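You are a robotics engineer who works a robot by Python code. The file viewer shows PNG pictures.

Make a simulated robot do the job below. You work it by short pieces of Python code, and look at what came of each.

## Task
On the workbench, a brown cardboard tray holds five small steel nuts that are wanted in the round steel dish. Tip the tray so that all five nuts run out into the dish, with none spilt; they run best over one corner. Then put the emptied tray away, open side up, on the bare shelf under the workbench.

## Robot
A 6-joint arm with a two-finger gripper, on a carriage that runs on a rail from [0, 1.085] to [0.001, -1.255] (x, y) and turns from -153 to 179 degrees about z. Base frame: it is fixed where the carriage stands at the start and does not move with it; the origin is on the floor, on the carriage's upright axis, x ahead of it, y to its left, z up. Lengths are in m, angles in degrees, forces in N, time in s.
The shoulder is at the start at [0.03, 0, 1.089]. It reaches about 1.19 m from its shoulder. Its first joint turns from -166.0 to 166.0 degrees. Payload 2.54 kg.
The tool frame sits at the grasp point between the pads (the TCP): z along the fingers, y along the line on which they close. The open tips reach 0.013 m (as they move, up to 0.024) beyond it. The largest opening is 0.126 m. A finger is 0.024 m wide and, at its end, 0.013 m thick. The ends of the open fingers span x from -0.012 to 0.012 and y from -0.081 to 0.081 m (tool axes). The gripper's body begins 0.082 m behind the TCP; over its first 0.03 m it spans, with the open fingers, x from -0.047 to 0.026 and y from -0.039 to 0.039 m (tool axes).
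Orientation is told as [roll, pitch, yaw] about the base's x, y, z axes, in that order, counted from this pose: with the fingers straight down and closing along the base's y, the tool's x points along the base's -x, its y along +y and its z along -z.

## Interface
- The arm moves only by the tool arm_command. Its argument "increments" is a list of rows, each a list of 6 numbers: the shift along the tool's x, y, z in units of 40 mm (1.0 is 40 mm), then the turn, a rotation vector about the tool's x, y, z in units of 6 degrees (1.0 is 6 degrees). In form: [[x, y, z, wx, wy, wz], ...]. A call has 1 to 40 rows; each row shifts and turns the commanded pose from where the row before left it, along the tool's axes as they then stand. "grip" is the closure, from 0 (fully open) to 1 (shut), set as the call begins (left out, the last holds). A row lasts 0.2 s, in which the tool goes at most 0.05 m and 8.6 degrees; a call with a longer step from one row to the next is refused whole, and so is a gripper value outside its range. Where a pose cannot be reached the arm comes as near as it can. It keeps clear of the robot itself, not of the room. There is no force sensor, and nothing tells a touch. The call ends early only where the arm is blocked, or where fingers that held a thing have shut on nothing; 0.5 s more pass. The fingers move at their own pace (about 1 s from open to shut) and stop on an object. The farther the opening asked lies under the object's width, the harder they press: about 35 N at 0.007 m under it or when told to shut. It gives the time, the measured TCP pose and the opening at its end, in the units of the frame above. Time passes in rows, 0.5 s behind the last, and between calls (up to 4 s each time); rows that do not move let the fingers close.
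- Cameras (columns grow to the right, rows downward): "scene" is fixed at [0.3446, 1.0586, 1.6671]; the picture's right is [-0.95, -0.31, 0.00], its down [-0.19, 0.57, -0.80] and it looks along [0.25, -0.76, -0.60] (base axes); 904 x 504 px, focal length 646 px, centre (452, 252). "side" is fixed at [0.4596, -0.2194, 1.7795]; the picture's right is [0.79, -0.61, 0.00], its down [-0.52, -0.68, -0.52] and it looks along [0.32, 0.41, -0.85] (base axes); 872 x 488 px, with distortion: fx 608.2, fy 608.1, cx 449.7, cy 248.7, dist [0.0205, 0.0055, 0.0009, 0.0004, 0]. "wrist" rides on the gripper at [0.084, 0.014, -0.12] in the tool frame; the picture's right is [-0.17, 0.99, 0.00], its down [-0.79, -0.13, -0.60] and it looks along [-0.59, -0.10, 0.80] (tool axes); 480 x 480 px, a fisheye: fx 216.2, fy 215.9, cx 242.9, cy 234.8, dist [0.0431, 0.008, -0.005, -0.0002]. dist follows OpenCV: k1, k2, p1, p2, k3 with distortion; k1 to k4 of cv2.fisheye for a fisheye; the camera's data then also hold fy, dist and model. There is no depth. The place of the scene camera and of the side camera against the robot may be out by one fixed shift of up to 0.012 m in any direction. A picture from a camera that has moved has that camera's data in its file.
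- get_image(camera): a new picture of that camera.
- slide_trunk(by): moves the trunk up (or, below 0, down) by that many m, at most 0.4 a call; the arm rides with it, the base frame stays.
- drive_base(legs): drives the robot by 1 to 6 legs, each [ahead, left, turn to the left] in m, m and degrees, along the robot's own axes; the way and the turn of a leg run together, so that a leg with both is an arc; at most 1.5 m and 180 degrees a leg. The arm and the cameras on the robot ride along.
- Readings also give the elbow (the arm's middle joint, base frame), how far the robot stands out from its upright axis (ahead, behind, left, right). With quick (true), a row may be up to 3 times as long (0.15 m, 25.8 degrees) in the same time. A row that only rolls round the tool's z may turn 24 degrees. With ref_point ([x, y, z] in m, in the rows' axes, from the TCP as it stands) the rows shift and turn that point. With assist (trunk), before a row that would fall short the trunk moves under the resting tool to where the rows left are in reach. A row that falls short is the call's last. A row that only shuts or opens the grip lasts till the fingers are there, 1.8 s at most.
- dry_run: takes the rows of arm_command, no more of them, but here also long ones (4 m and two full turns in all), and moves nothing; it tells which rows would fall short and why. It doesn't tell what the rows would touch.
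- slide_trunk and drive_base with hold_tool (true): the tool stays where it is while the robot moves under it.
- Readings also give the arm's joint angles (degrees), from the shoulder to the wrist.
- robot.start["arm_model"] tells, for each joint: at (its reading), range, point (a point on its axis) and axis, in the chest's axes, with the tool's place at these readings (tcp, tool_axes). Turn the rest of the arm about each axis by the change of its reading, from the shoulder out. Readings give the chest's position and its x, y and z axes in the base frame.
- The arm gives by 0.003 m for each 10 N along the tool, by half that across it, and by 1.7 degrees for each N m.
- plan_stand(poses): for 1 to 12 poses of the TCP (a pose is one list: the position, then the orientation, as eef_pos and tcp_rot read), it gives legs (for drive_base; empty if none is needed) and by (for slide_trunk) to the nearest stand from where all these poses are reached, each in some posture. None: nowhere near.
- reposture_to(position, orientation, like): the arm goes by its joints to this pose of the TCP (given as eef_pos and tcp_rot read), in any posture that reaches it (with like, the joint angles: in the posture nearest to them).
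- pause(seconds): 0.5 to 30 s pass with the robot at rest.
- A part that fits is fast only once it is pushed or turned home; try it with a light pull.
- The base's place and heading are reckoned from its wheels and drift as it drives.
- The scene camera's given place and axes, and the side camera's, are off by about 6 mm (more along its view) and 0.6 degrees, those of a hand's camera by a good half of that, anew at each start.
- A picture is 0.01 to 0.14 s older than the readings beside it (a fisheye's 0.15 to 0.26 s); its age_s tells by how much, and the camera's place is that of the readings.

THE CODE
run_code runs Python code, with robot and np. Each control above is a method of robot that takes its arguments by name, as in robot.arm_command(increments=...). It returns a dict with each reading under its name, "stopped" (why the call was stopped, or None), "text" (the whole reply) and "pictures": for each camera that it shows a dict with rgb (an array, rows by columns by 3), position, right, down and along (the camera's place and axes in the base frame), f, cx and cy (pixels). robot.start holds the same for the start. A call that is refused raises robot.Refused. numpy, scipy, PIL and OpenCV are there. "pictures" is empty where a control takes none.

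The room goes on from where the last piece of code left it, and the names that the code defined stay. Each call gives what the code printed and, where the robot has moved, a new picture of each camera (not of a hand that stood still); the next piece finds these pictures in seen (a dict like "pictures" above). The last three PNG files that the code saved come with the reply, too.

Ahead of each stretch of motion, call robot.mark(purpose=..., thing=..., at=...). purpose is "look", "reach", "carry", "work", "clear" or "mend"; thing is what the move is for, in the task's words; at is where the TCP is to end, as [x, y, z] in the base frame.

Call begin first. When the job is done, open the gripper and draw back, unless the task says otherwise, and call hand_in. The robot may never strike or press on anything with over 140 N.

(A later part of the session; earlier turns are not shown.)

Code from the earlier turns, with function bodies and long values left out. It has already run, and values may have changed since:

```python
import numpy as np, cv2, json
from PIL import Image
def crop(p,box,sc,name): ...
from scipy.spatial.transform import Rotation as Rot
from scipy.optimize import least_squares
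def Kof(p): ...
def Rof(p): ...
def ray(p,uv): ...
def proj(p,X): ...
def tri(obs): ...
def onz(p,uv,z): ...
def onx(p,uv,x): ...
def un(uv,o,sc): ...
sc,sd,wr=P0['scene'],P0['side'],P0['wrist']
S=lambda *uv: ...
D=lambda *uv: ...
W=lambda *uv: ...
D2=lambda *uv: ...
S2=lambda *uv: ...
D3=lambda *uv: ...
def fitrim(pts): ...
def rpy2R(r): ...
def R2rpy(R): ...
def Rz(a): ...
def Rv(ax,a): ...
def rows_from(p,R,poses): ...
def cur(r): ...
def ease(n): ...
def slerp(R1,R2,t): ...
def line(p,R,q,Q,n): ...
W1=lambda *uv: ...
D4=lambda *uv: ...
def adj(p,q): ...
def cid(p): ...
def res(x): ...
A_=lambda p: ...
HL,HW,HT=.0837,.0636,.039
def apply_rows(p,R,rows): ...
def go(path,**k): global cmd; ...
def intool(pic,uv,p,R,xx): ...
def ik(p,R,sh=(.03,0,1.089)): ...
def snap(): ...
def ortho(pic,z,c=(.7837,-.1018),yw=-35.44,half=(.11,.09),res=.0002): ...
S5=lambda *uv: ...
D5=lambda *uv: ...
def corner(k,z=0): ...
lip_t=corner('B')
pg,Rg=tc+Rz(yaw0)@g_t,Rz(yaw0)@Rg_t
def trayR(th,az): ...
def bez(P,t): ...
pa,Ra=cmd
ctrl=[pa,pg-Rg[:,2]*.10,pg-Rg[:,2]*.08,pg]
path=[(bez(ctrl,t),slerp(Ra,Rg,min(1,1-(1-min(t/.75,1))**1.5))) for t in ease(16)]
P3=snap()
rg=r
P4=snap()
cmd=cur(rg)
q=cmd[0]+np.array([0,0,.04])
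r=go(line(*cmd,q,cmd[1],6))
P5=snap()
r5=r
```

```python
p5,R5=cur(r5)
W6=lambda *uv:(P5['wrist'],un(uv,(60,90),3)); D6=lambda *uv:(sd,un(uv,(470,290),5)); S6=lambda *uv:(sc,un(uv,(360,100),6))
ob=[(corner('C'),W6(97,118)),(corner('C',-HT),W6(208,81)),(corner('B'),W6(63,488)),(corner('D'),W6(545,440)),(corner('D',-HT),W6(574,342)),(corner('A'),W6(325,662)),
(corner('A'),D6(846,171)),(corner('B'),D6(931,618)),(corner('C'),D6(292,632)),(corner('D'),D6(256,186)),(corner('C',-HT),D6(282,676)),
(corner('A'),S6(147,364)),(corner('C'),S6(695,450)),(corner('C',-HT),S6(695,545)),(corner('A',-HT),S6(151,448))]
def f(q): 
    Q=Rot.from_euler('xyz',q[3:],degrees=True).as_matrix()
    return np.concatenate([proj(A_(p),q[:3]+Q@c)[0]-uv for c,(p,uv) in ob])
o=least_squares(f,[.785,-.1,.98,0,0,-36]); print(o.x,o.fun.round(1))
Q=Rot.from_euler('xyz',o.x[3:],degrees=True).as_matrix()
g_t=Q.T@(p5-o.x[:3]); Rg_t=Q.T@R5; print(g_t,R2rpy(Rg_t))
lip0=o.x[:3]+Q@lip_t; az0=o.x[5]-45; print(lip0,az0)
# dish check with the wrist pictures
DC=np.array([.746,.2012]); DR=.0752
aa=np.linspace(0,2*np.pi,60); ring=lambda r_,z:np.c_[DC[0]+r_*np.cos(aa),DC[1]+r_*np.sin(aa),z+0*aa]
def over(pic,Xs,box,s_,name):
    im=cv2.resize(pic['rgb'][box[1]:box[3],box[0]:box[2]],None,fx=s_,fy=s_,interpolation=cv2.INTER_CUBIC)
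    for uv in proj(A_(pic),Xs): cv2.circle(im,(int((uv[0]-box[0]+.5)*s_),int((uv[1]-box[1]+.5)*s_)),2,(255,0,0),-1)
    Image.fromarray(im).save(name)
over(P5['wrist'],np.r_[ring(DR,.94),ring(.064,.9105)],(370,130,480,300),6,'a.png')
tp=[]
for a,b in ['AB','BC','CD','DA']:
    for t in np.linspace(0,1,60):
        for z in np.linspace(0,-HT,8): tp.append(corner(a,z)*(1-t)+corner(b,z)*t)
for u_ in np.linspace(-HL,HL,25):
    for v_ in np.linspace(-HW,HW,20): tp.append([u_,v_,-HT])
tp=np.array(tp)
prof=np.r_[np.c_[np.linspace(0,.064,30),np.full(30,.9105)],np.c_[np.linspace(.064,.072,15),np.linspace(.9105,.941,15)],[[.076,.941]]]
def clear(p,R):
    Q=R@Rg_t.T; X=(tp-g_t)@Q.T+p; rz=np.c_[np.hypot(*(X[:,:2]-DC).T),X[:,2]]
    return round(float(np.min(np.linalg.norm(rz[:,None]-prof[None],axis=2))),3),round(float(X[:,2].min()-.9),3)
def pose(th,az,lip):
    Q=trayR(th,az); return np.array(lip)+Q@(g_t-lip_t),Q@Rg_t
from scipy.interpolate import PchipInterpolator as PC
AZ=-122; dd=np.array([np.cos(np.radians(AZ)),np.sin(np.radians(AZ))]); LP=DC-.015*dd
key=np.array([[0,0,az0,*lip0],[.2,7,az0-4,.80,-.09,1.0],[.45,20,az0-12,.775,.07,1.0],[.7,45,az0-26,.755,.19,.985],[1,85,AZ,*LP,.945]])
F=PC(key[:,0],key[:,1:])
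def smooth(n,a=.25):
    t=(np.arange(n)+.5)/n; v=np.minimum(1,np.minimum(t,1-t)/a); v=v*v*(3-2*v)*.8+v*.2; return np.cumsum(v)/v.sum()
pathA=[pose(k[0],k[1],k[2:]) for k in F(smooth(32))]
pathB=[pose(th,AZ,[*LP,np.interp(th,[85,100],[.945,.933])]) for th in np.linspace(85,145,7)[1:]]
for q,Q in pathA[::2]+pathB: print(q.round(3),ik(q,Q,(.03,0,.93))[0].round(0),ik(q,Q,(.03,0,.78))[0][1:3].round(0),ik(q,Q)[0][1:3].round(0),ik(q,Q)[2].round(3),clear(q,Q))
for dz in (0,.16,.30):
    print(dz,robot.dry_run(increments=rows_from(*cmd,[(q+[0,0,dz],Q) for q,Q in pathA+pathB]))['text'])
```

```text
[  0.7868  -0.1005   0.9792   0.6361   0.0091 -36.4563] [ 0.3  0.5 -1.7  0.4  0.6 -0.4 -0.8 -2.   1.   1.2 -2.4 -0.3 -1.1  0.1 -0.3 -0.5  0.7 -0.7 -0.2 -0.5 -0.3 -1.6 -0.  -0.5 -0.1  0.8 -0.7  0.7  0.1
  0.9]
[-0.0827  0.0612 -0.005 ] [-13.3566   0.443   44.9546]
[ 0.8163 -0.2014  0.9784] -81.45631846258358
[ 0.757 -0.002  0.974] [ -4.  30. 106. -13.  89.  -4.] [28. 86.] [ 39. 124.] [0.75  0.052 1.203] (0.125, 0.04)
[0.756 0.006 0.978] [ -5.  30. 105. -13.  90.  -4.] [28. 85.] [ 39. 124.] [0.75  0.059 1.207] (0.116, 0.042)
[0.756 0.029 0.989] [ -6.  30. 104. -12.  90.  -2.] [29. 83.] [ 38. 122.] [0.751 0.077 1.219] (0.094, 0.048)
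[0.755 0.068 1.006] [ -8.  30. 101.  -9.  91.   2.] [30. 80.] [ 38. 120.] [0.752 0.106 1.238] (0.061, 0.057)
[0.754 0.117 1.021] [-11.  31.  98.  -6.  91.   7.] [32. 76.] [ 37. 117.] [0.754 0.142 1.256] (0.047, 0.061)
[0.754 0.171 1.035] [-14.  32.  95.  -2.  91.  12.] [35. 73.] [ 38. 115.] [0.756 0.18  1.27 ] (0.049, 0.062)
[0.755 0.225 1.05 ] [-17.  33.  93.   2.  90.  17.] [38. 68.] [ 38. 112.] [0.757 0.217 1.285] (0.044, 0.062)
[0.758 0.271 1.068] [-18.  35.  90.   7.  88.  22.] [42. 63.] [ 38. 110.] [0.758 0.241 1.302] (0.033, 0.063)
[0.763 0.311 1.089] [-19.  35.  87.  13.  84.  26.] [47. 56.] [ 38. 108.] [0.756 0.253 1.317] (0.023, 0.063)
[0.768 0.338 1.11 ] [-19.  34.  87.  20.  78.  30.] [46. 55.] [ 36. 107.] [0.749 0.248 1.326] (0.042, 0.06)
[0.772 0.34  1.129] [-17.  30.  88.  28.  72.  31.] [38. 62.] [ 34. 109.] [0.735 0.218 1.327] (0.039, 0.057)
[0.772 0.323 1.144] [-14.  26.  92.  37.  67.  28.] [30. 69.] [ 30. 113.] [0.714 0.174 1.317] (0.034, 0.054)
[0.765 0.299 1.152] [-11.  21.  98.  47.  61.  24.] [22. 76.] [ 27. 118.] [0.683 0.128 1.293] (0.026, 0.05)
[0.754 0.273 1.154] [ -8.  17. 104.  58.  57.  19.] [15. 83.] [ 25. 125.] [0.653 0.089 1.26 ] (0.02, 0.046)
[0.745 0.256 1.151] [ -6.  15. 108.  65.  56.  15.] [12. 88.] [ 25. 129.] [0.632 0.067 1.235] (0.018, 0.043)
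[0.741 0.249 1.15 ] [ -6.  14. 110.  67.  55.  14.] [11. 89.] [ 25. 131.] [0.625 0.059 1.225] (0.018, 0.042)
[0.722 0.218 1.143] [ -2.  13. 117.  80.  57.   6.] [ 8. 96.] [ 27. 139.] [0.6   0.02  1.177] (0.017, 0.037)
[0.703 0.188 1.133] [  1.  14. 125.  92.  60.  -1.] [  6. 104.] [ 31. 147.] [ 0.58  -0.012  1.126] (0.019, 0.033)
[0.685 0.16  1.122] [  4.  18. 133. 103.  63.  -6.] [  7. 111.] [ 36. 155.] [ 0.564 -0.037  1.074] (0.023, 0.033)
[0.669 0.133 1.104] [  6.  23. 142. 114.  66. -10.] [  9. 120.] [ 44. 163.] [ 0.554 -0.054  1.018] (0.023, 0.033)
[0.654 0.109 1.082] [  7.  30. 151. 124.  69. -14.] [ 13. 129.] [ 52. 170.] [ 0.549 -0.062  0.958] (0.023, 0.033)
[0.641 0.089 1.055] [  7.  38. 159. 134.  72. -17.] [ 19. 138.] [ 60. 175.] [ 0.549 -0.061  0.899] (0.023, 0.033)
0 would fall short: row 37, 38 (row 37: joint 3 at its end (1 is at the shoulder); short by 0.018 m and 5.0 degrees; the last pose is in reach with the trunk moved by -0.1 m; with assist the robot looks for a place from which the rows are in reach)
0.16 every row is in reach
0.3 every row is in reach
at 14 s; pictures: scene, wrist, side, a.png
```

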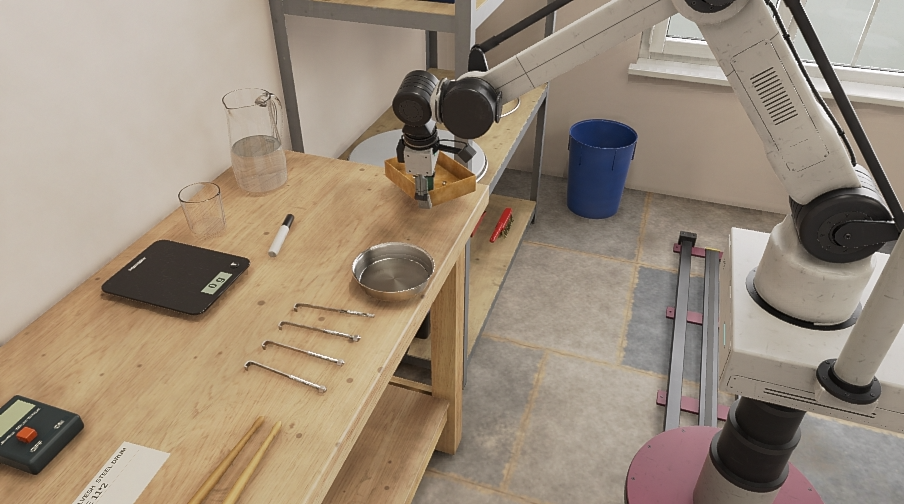

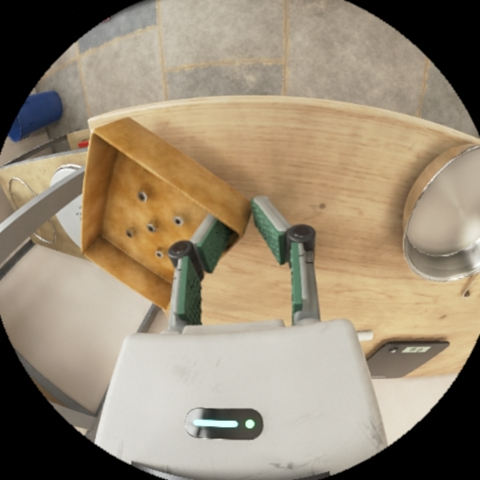

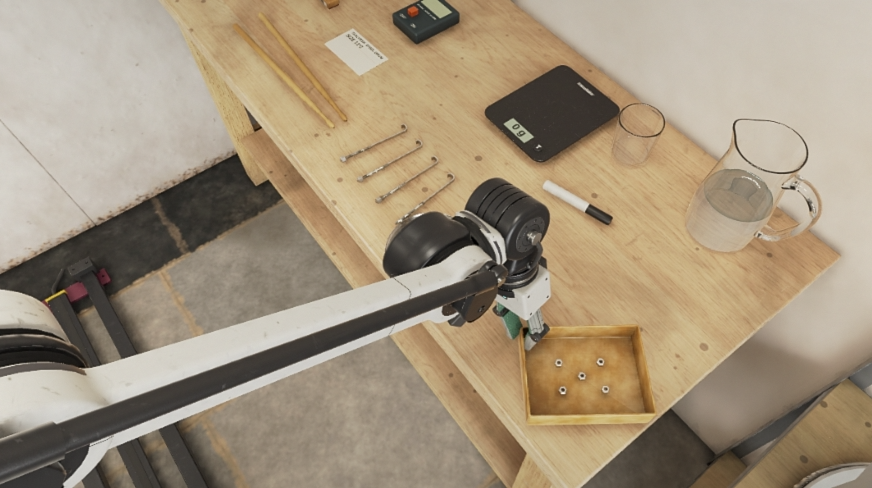

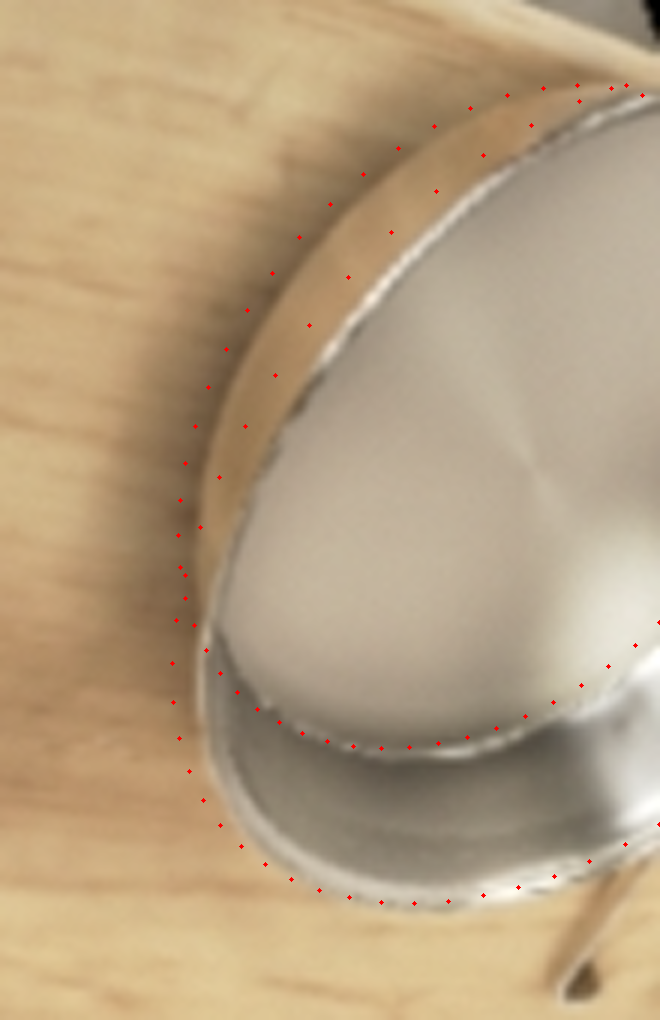

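```python
DC=np.array([.746,.204]); LP=DC-.015*dd
key=np.array([[0,0,az0,*lip0],[.2,7,az0-4,.80,-.09,1.002],[.45,20,az0-12,.775,.07,1.003],[.7,43,az0-26,.755,.19,.987],[1,80,AZ,*LP,.95]])
F=PC(key[:,0],key[:,1:]); pathA=[pose(k[0],k[1],k[2:]) for k in F(smooth(32))]
robot.mark(purpose='carry',thing='brown cardboard tray to the round steel dish',at=[float(x) for x in pathA[-1][0]])
r=robot.slide_trunk(by=-.16,hold_tool=True); print(r['text'])
cmd=cur(r)
t_=robot.dry_run(increments=rows_from(*cmd,pathA))['text']; print(t_)
if not r['stopped'] and abs(r['width']-.0155)<.002 and 'every row' in t_:
    r=go(pathA)
P6=snap(); crop(P6['wrist'],(40,90,360,350),3,'a.png'); crop(P6['side'],(340,130,600,350),4,'b.png'); crop(P6['scene'],(310,120,520,320),5,'c.png')
```

```text
t: 17.3
eef_pos: [0.7567, -0.002, 0.9752]
tcp_rot: [-12.9, 0.0, 8.5]
width: 0.0155
joint angles: [-4.0, 29.9, 0.0, 105.8, -12.8, 88.9, -4.4]
elbow: [0.2525, 0.0171, 1.3176]
trunk travel left (down, up): [-0.149, 0.341]
robot x, y, heading: [0.0022, -0.001, 0.1]
stands out: [0.802, 0.238, 1.315, 1.485]
chest position: [0.0008, 0.0003, 0.9307]
chest axes: [[1.0, 0.0, 0.0], [0.0, 1.0, 0.0], [0.0, 0.0, 1.0]]
every row is in reach
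t: 23.9
eef_pos: [0.75, 0.267, 1.1518]
tcp_rot: [66.6, 0.0, -31.5]
width: 0.0155
joint angles: [-7.7, 15.0, 0.0, 106.5, 60.8, 54.4, 18.0]
elbow: [0.145, 0.0148, 1.3613]
joints allow a turn about the tool's z of: [150.0, -190.0]
trunk travel left (down, up): [-0.149, 0.341]
robot x, y, heading: [0.0022, -0.001, 0.1]
stands out: [0.775, 0.238, 1.315, 1.485]
chest position: [0.0008, 0.0003, 0.9308]
chest axes: [[1.0, 0.0, 0.0], [0.0, 1.0, 0.0], [0.0, 0.0, 1.0]]
cmd [0.7505 0.2668 1.1519] [ 66.6441   0.1216 -31.5716]
at 24 s; pictures: scene, wrist, side, a.png, b.png, c.png
```

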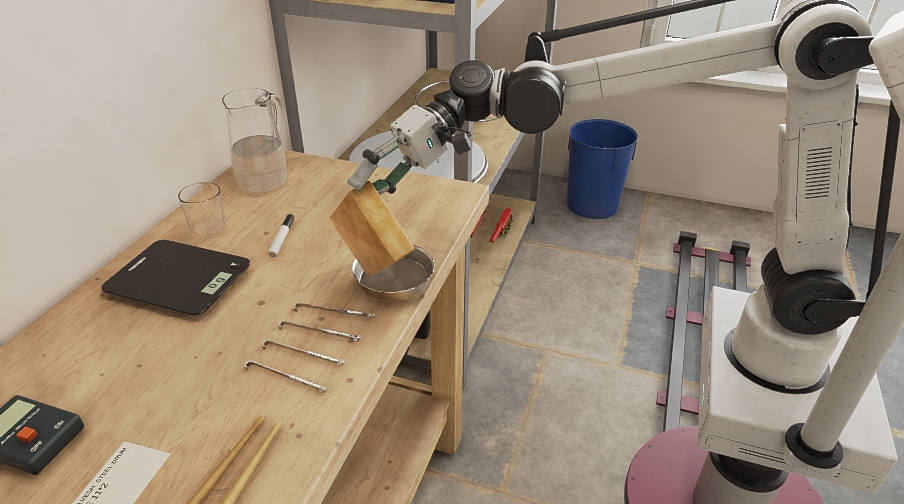

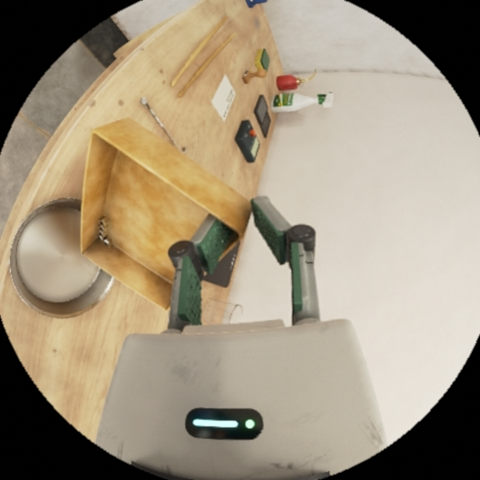

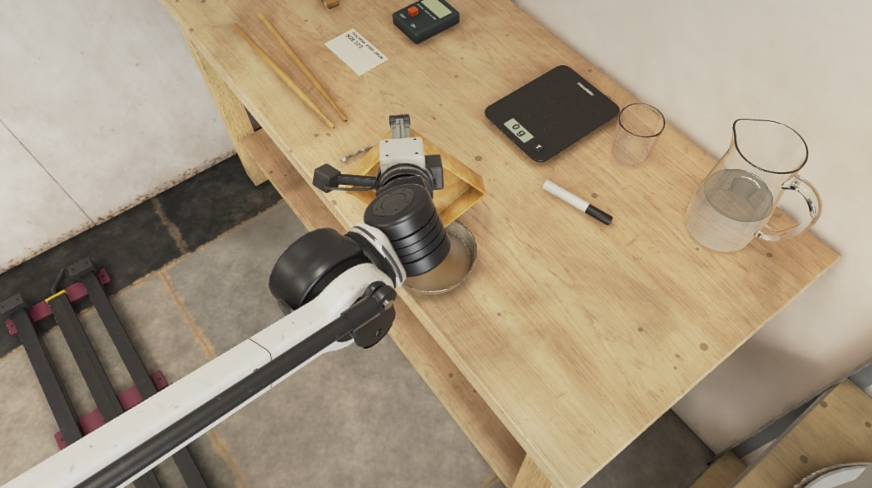

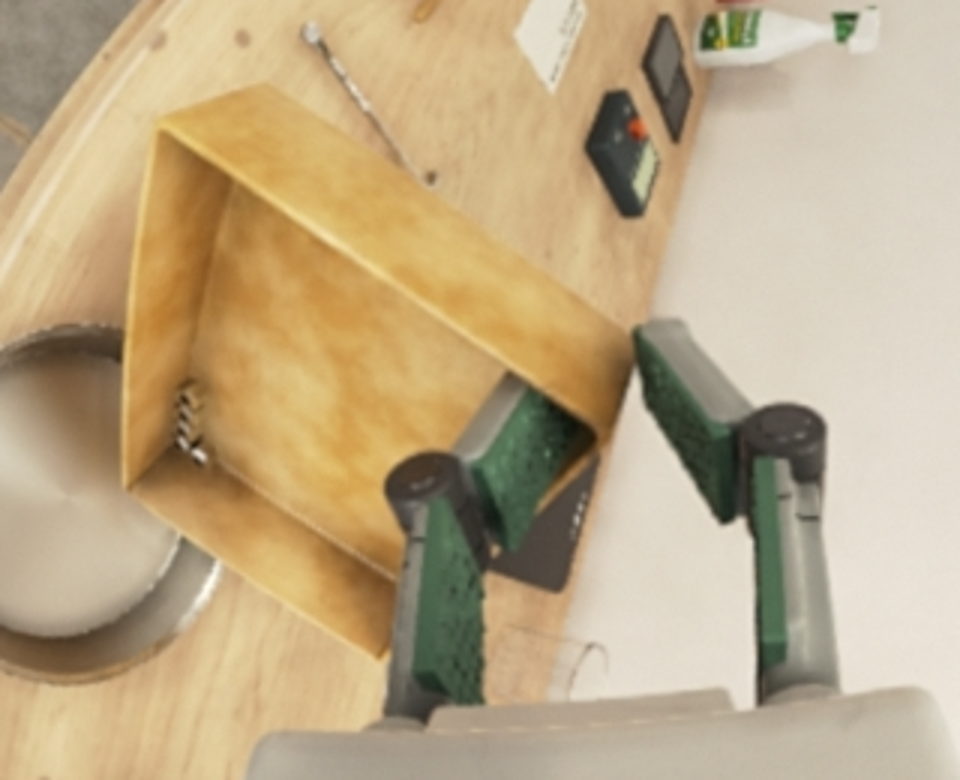

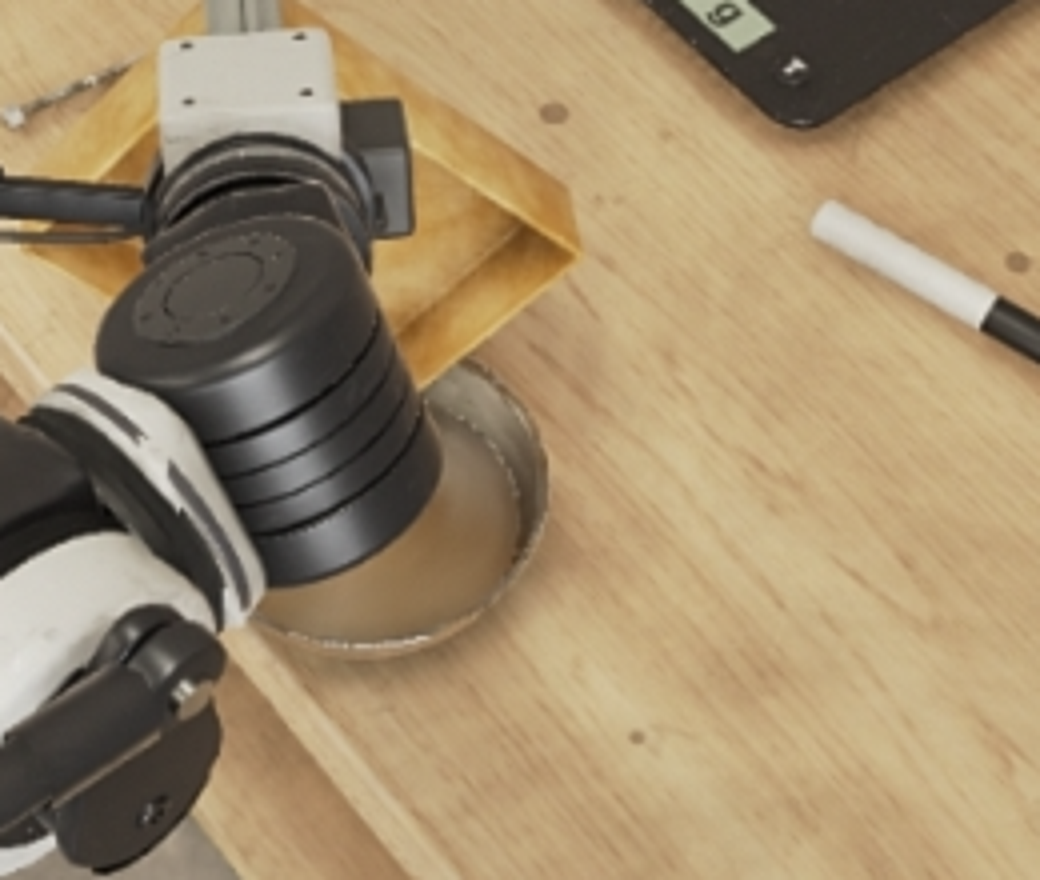

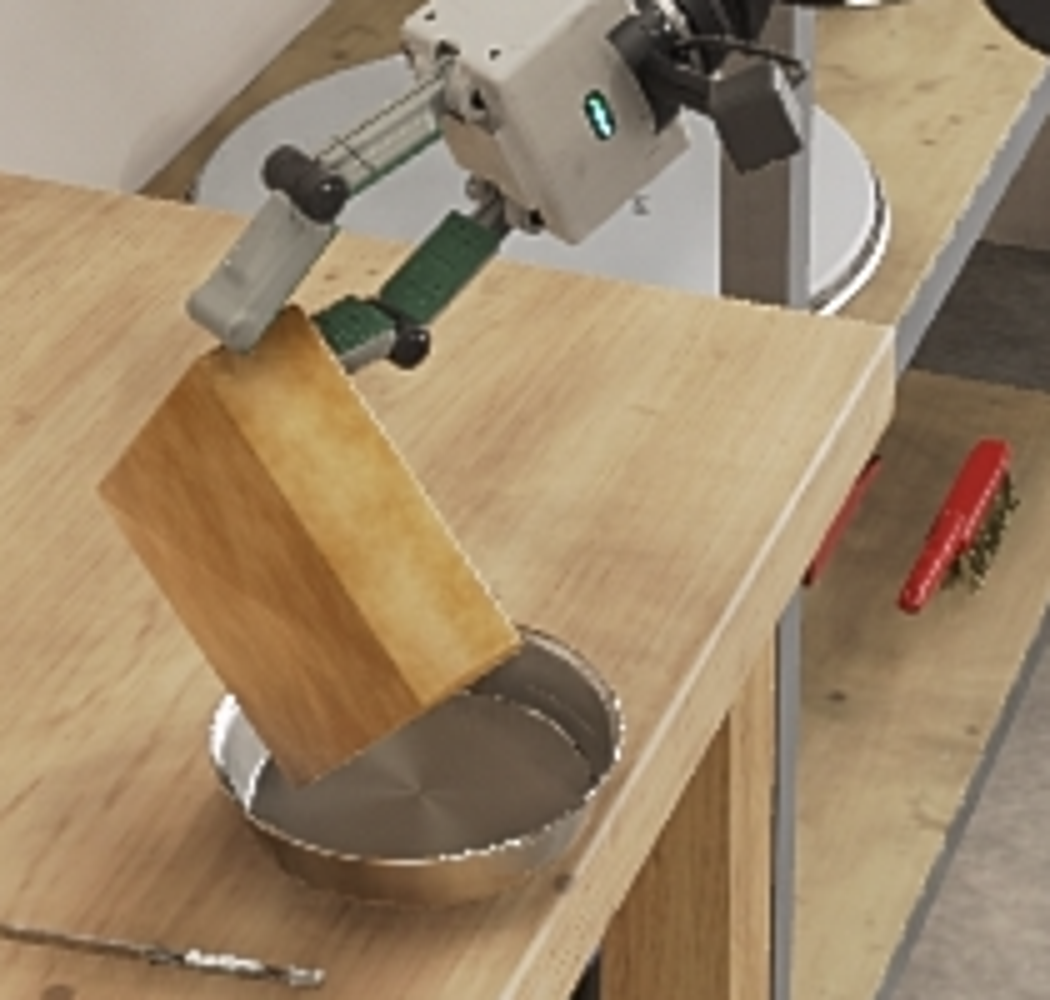

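```python
ZL=PC([80,100,150],[.95,.929,.929])
ths=PC([0,.08,.27,.92,1],[80,84,101,131,133])(np.arange(1,31)/30)
pathB=[pose(th,AZ,[*LP,float(ZL(th))]) for th in ths]
print([clear(*x) for x in pathB[::3]], ik(*pathB[-1],(.03,0,.93)))
t_=robot.dry_run(increments=rows_from(*cmd,pathB))['text']; print(t_)
robot.mark(purpose='work',thing='pour the five nuts into the round steel dish',at=[float(x) for x in pathB[-1][0]])
if 'every row' in t_: r=go(pathB)
P7=snap(); crop(P7['wrist'],(20,100,280,340),4,'a.png'); crop(P7['side'],(320,150,540,350),4,'b.png'); crop(P7['scene'],(330,150,560,330),5,'c.png')
```

```text
[(0.018, 0.042), (0.016, 0.037), (0.016, 0.029), (0.018, 0.029), (0.019, 0.029), (0.019, 0.029), (0.019, 0.029), (0.019, 0.029), (0.019, 0.029), (0.019, 0.029)] (array([  6.4102,  28.6031, 149.5827, 122.1414,  68.3809, -13.3432]), array([ 0.2428, -0.0239,  1.3226]), array([ 0.5495, -0.0584,  0.9664]))
every row is in reach
t: 30.3
eef_pos: [0.6565, 0.1166, 1.0826]
tcp_rot: [119.5, -0.4, -31.5]
width: 0.0155
joint angles: [6.5, 28.7, 0.0, 149.6, 121.9, 68.6, -13.3]
elbow: [0.2454, -0.0244, 1.3237]
joints allow a turn about the tool's z of: [180.0, -150.0]
trunk travel left (down, up): [-0.149, 0.341]
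robot x, y, heading: [0.0022, -0.001, 0.1]
stands out: [0.683, 0.238, 1.315, 1.485]
chest position: [0.0009, 0.0003, 0.9307]
chest axes: [[1.0, 0.0, -0.0001], [0.0, 1.0, 0.0], [0.0001, 0.0, 1.0]]
cmd [0.6565 0.1163 1.083 ] [119.6428  -0.2689 -31.645 ]
at 30 s; pictures: scene, wrist, side, a.png, b.png, c.png
```

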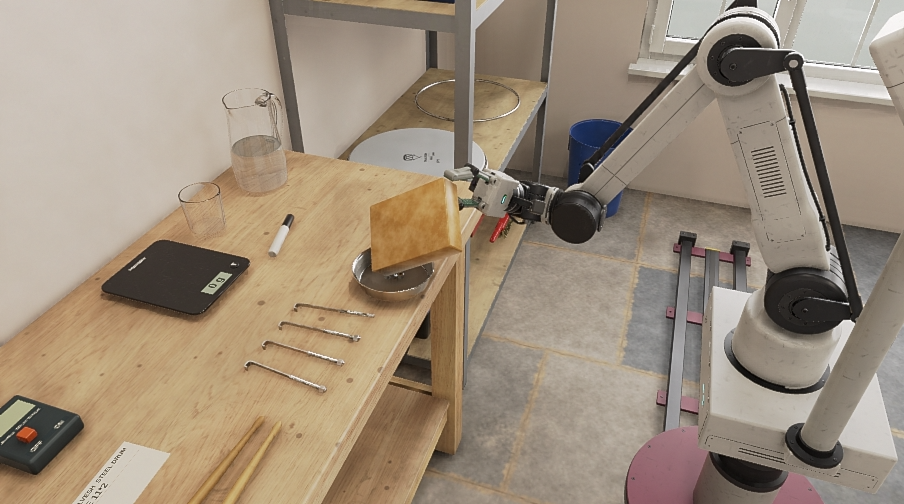

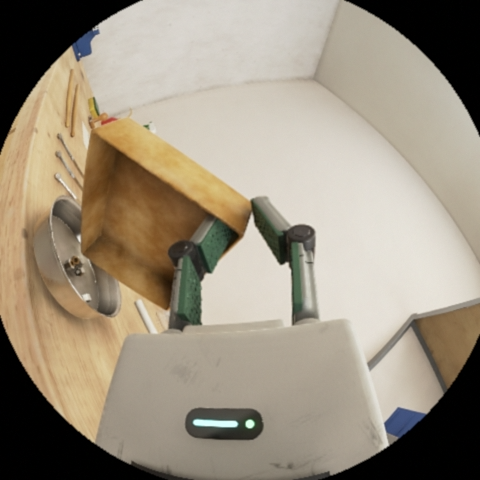

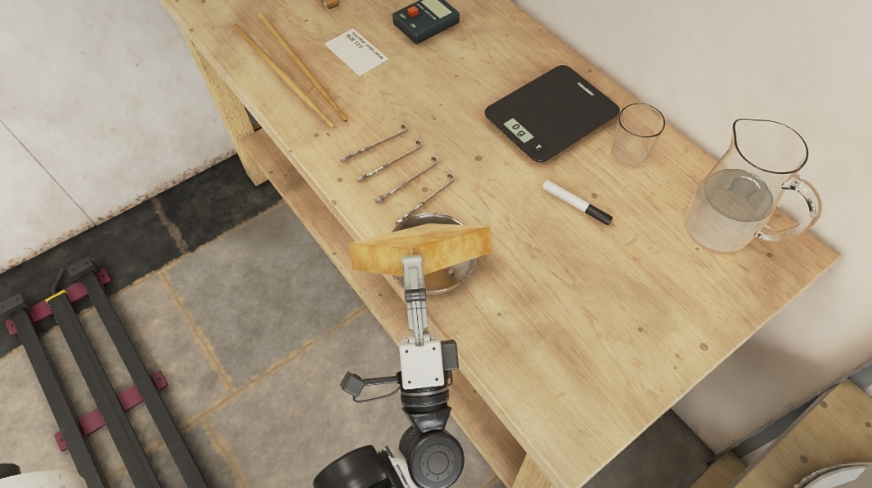

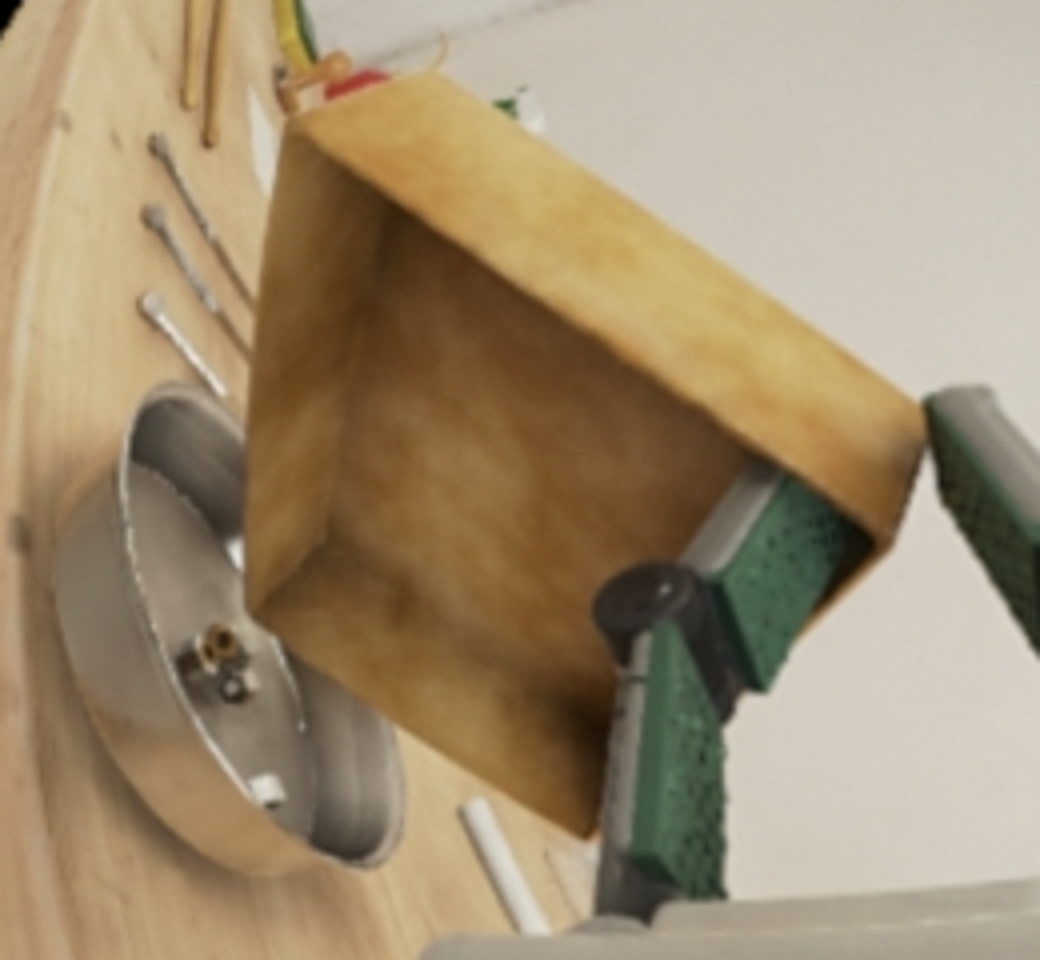

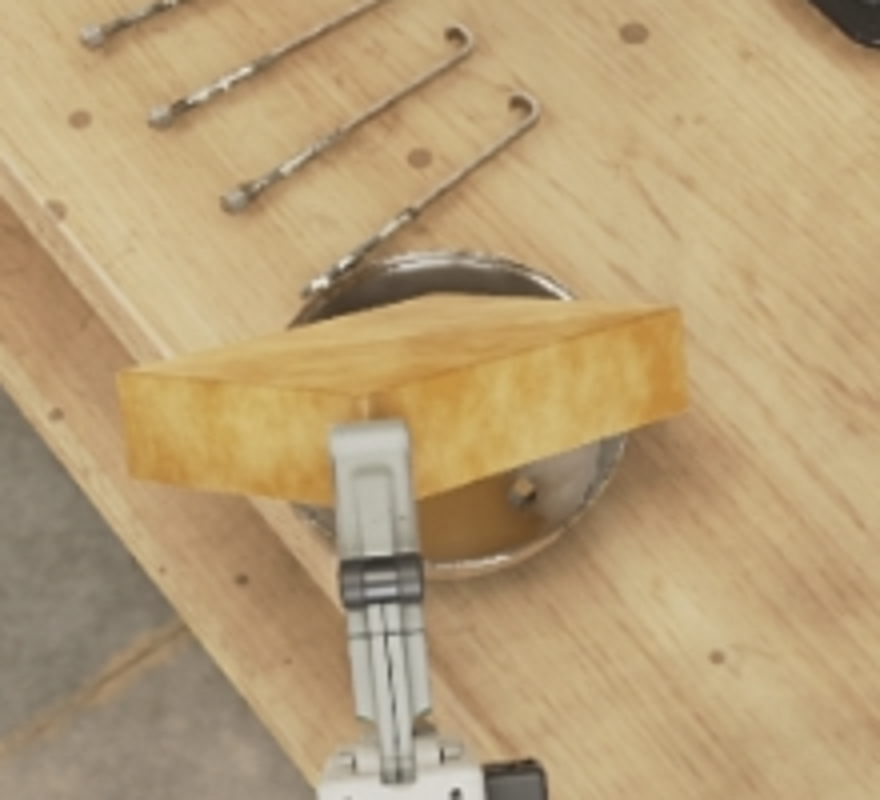

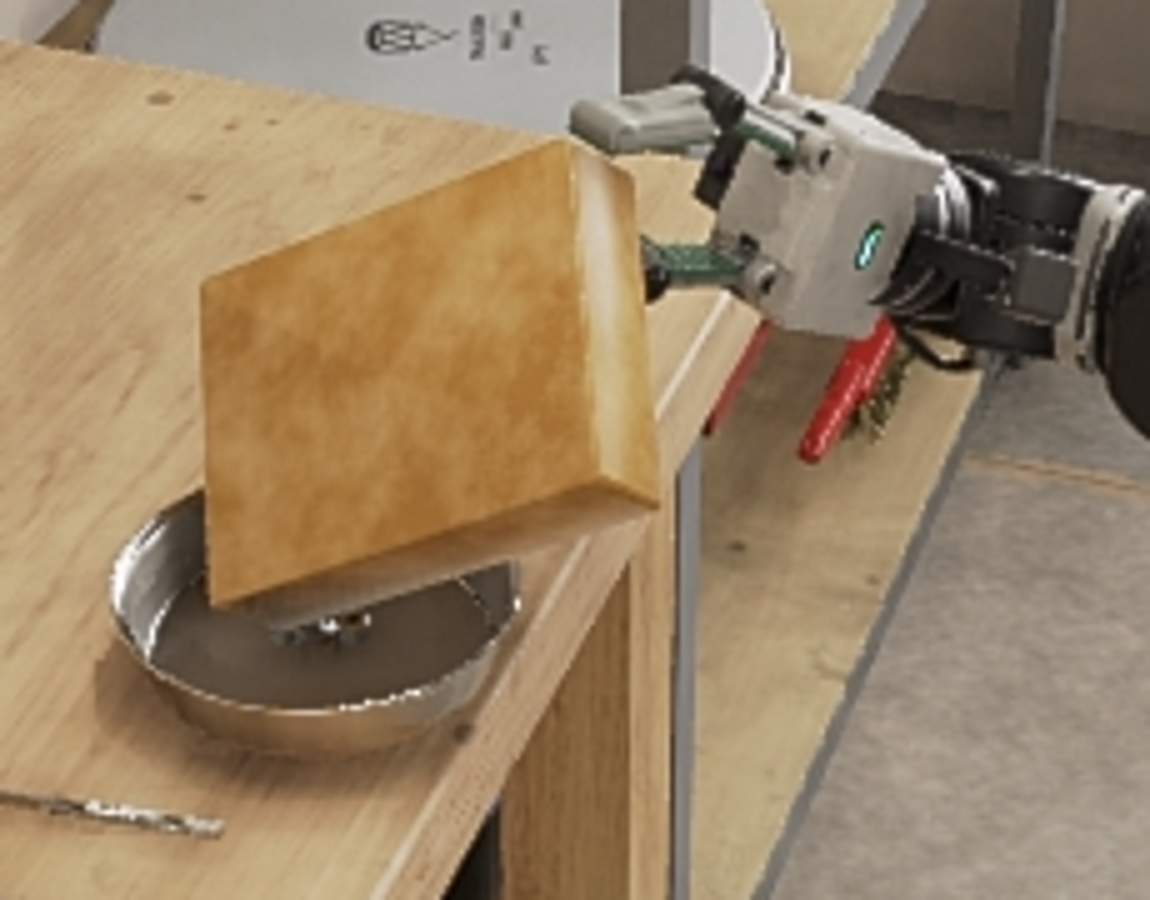

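```python
r7=r; pa,Ra=cmd
def tpose(th,az,p): return np.array(p),trayR(th,az)@Rg_t
key=np.array([[0,133,AZ,*pa],[.25,108,-120,.635,.135,1.185],[.55,65,-108,.535,.17,1.16],[.8,25,-96,.485,.205,1.06],[1,0,-88,.475,.22,.97]])
F=PC(key[:,0],key[:,1:]); pathC=[tpose(k[0],k[1],k[2:]) for k in F(smooth(27,.18))]
def benchclear(p,R):
    Q=R@Rg_t.T; X=(tp-g_t)@Q.T+p
    return round(float(np.hypot(np.maximum(0,.675-X[:,0]),np.maximum(0,np.maximum(X[:,2]-.9,.70-X[:,2]))).min()),3)
for q,Q in pathC: print(q.round(3),ik(q,Q,(.03,0,.93))[0].round(0),clear(q,Q),benchclear(q,Q))
rows=np.array(rows_from(*cmd,pathC)); print(np.linalg.norm(rows[:,:3],axis=1).max()*.04,np.linalg.norm(rows[:,3:],axis=1).max()*6)
print(robot.dry_run(increments=rows.tolist())['text'])
crop(P5['scene'],(380,0,620,160),5,'a.png'); crop(P5['side'],(300,160,560,380),4,'b.png')
```

```text
[0.656 0.116 1.084] [  6.  28. 149. 122.  68. -13.] (0.019, 0.03) 0.03
[0.656 0.117 1.091] [  7.  27. 148. 121.  68. -13.] (0.024, 0.035) 0.035
[0.656 0.118 1.106] [  7.  24. 145. 119.  68. -12.] (0.034, 0.045) 0.045
[0.654 0.121 1.127] [  7.  20. 140. 115.  68. -10.] (0.048, 0.059) 0.059
[0.651 0.124 1.15 ] [  8.  15. 135. 111.  68.  -8.] (0.06, 0.073) 0.073
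[0.646 0.127 1.168] [  8.  11. 129. 106.  68.  -6.] (0.06, 0.084) 0.084
[0.641 0.131 1.181] [  8.   7. 124. 100.  68.  -4.] (0.054, 0.089) 0.089
[0.635 0.135 1.185] [  8.   5. 120.  95.  69.  -2.] (0.047, 0.087) 0.087
[0.626 0.14  1.184] [  8.   3. 117.  89.  69.   0.] (0.043, 0.082) 0.082
[0.611 0.144 1.182] [  8.   0. 114.  82.  71.   3.] (0.041, 0.077) 0.082
[0.594 0.15  1.179] [  7.  -2. 110.  76.  72.   5.] (0.052, 0.073) 0.083
[0.576 0.155 1.175] [  6.  -4. 107.  69.  74.   6.] (0.073, 0.066) 0.095
[0.558 0.161 1.17 ] [  4.  -6. 104.  62.  75.   8.] (0.092, 0.062) 0.11
[0.543 0.166 1.164] [  2.  -7. 101.  55.  76.  10.] (0.106, 0.059) 0.123
[0.531 0.172 1.157] [-0. -7. 99. 48. 77. 12.] (0.115, 0.059) 0.131
[0.519 0.179 1.144] [-3. -7. 97. 40. 78. 14.] (0.118, 0.056) 0.134
[0.508 0.186 1.126] [-7. -7. 97. 33. 79. 17.] (0.117, 0.052) 0.133
[0.499 0.193 1.106] [-11.  -6.  98.  25.  81.  20.] (0.116, 0.047) 0.127
[0.491 0.199 1.084] [-15.  -5. 100.  18.  83.  22.] (0.115, 0.044) 0.121
[0.486 0.204 1.063] [-19.  -3. 102.  12.  85.  24.] (0.114, 0.042) 0.115
[0.482 0.209 1.043] [-22.  -2. 104.   6.  88.  26.] (0.112, 0.042) 0.109
[0.479 0.212 1.023] [-25.   0. 107.   1.  90.  27.] (0.109, 0.041) 0.103
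[0.477 0.216 1.004] [-28.   2. 110.  -4.  93.  28.] (0.106, 0.04) 0.096
[0.475 0.218 0.987] [-30.   4. 112.  -8.  95.  29.] (0.103, 0.038) 0.091
[0.475 0.219 0.976] [-31.   6. 114. -10.  96.  29.] (0.101, 0.037) 0.087
[0.475 0.22  0.971] [-32.   6. 115. -11.  97.  29.] (0.1, 0.036) 0.085
[0.475 0.22  0.97 ] [-32.   6. 115. -11.  97.  29.] (0.1, 0.036) 0.085
0.024133847910646777 7.858800642655495
every row is in reach
at 30 s; pictures: scene, wrist, side, a.png, b.png
```

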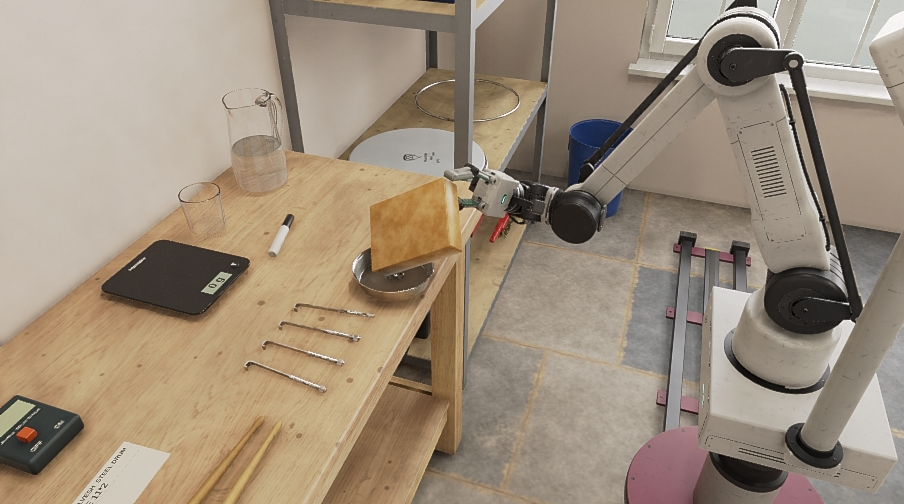

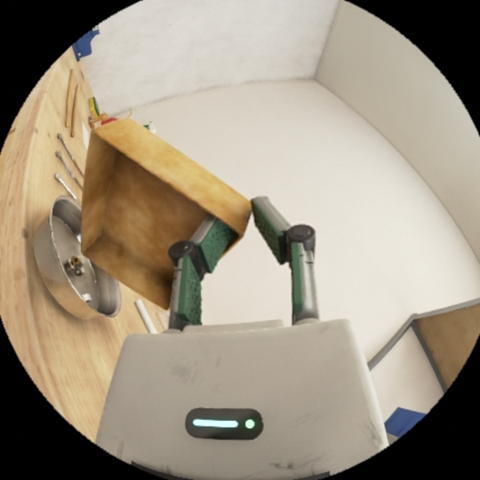

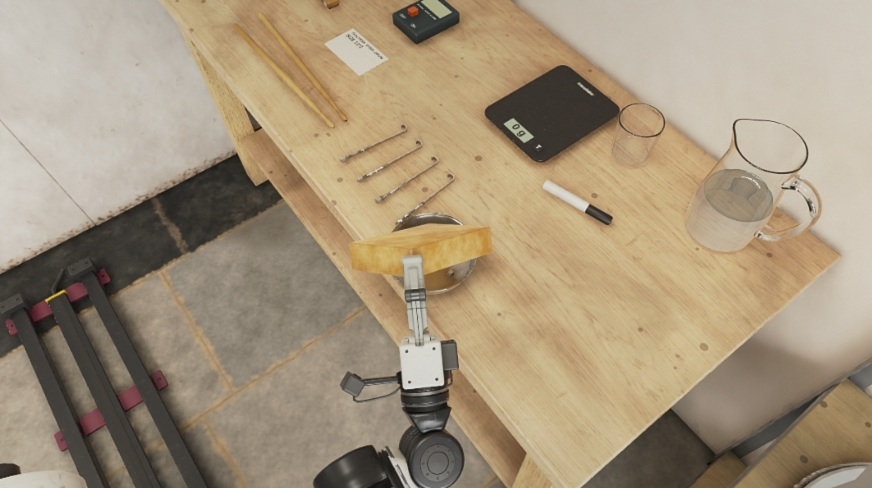

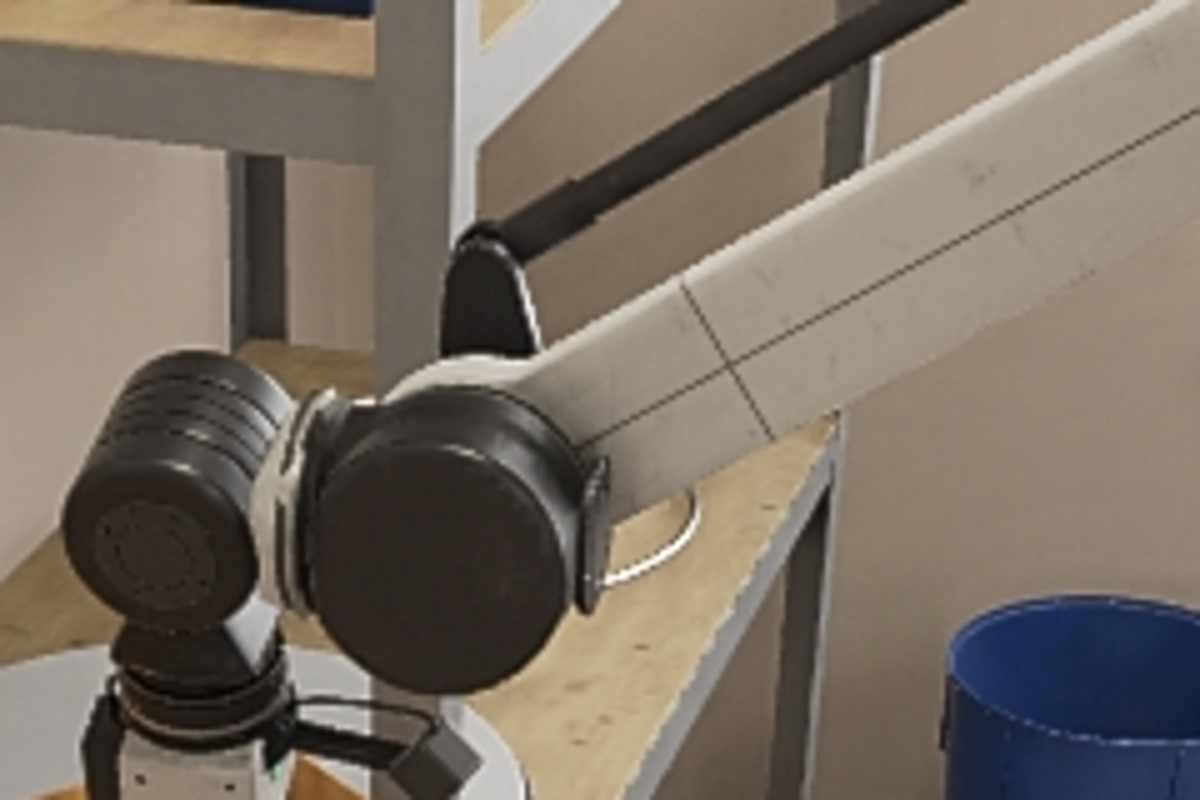

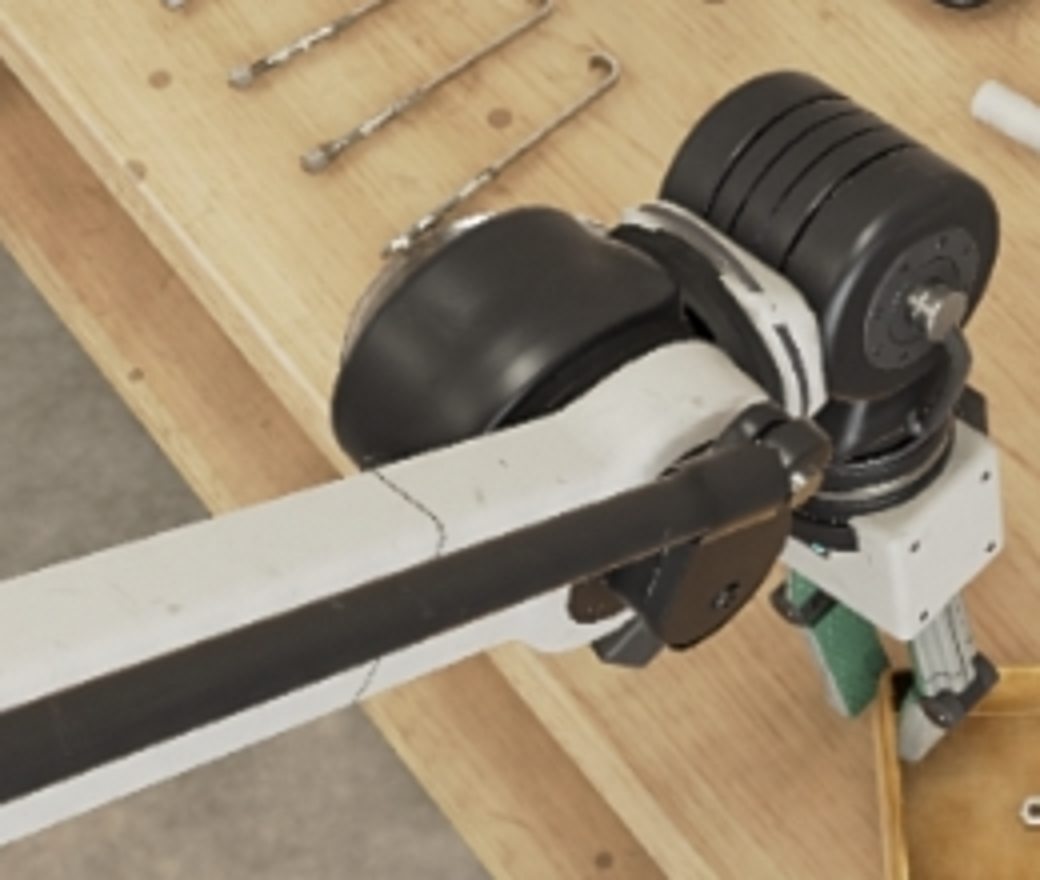

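```python
robot.mark(purpose='carry',thing='emptied tray to the shelf under the workbench',at=[float(x) for x in pathC[-1][0]])
r=go(pathC); r8=r
P8=snap(); crop(P8['wrist'],(0,0,480,480),2,'a.png'); crop(P8['side'],(370,195,500,310),8,'b.png'); crop(P8['scene'],(340,230,450,315),9,'c.png')
```

```text
t: 35.9
eef_pos: [0.4752, 0.2196, 0.9737]
tcp_rot: [-12.2, 0.3, 1.9]
width: 0.0145
joint angles: [-31.2, 5.7, 0.0, 114.5, -10.6, 96.2, 28.8]
elbow: [0.0677, 0.0226, 1.3756]
out of reach, approached as far as the arm can: row 26 (row 26: the arm would meet the robot's body; short by 0.003 m and 1.0 degrees)
joints allow a turn about the tool's z of: [140.0, -200.0]
trunk travel left (down, up): [-0.149, 0.341]
robot x, y, heading: [0.0022, -0.001, 0.1]
stands out: [0.526, 0.238, 1.315, 1.485]
chest position: [0.0008, 0.0003, 0.9308]
chest axes: [[1.0, 0.0, 0.0], [0.0, 1.0, 0.0], [0.0, 0.0, 1.0]]
cmd [0.475 0.22  0.97 ] [-13.3566   0.443    1.9546]
at 36 s; pictures: scene, wrist, side, a.png, b.png, c.png
```

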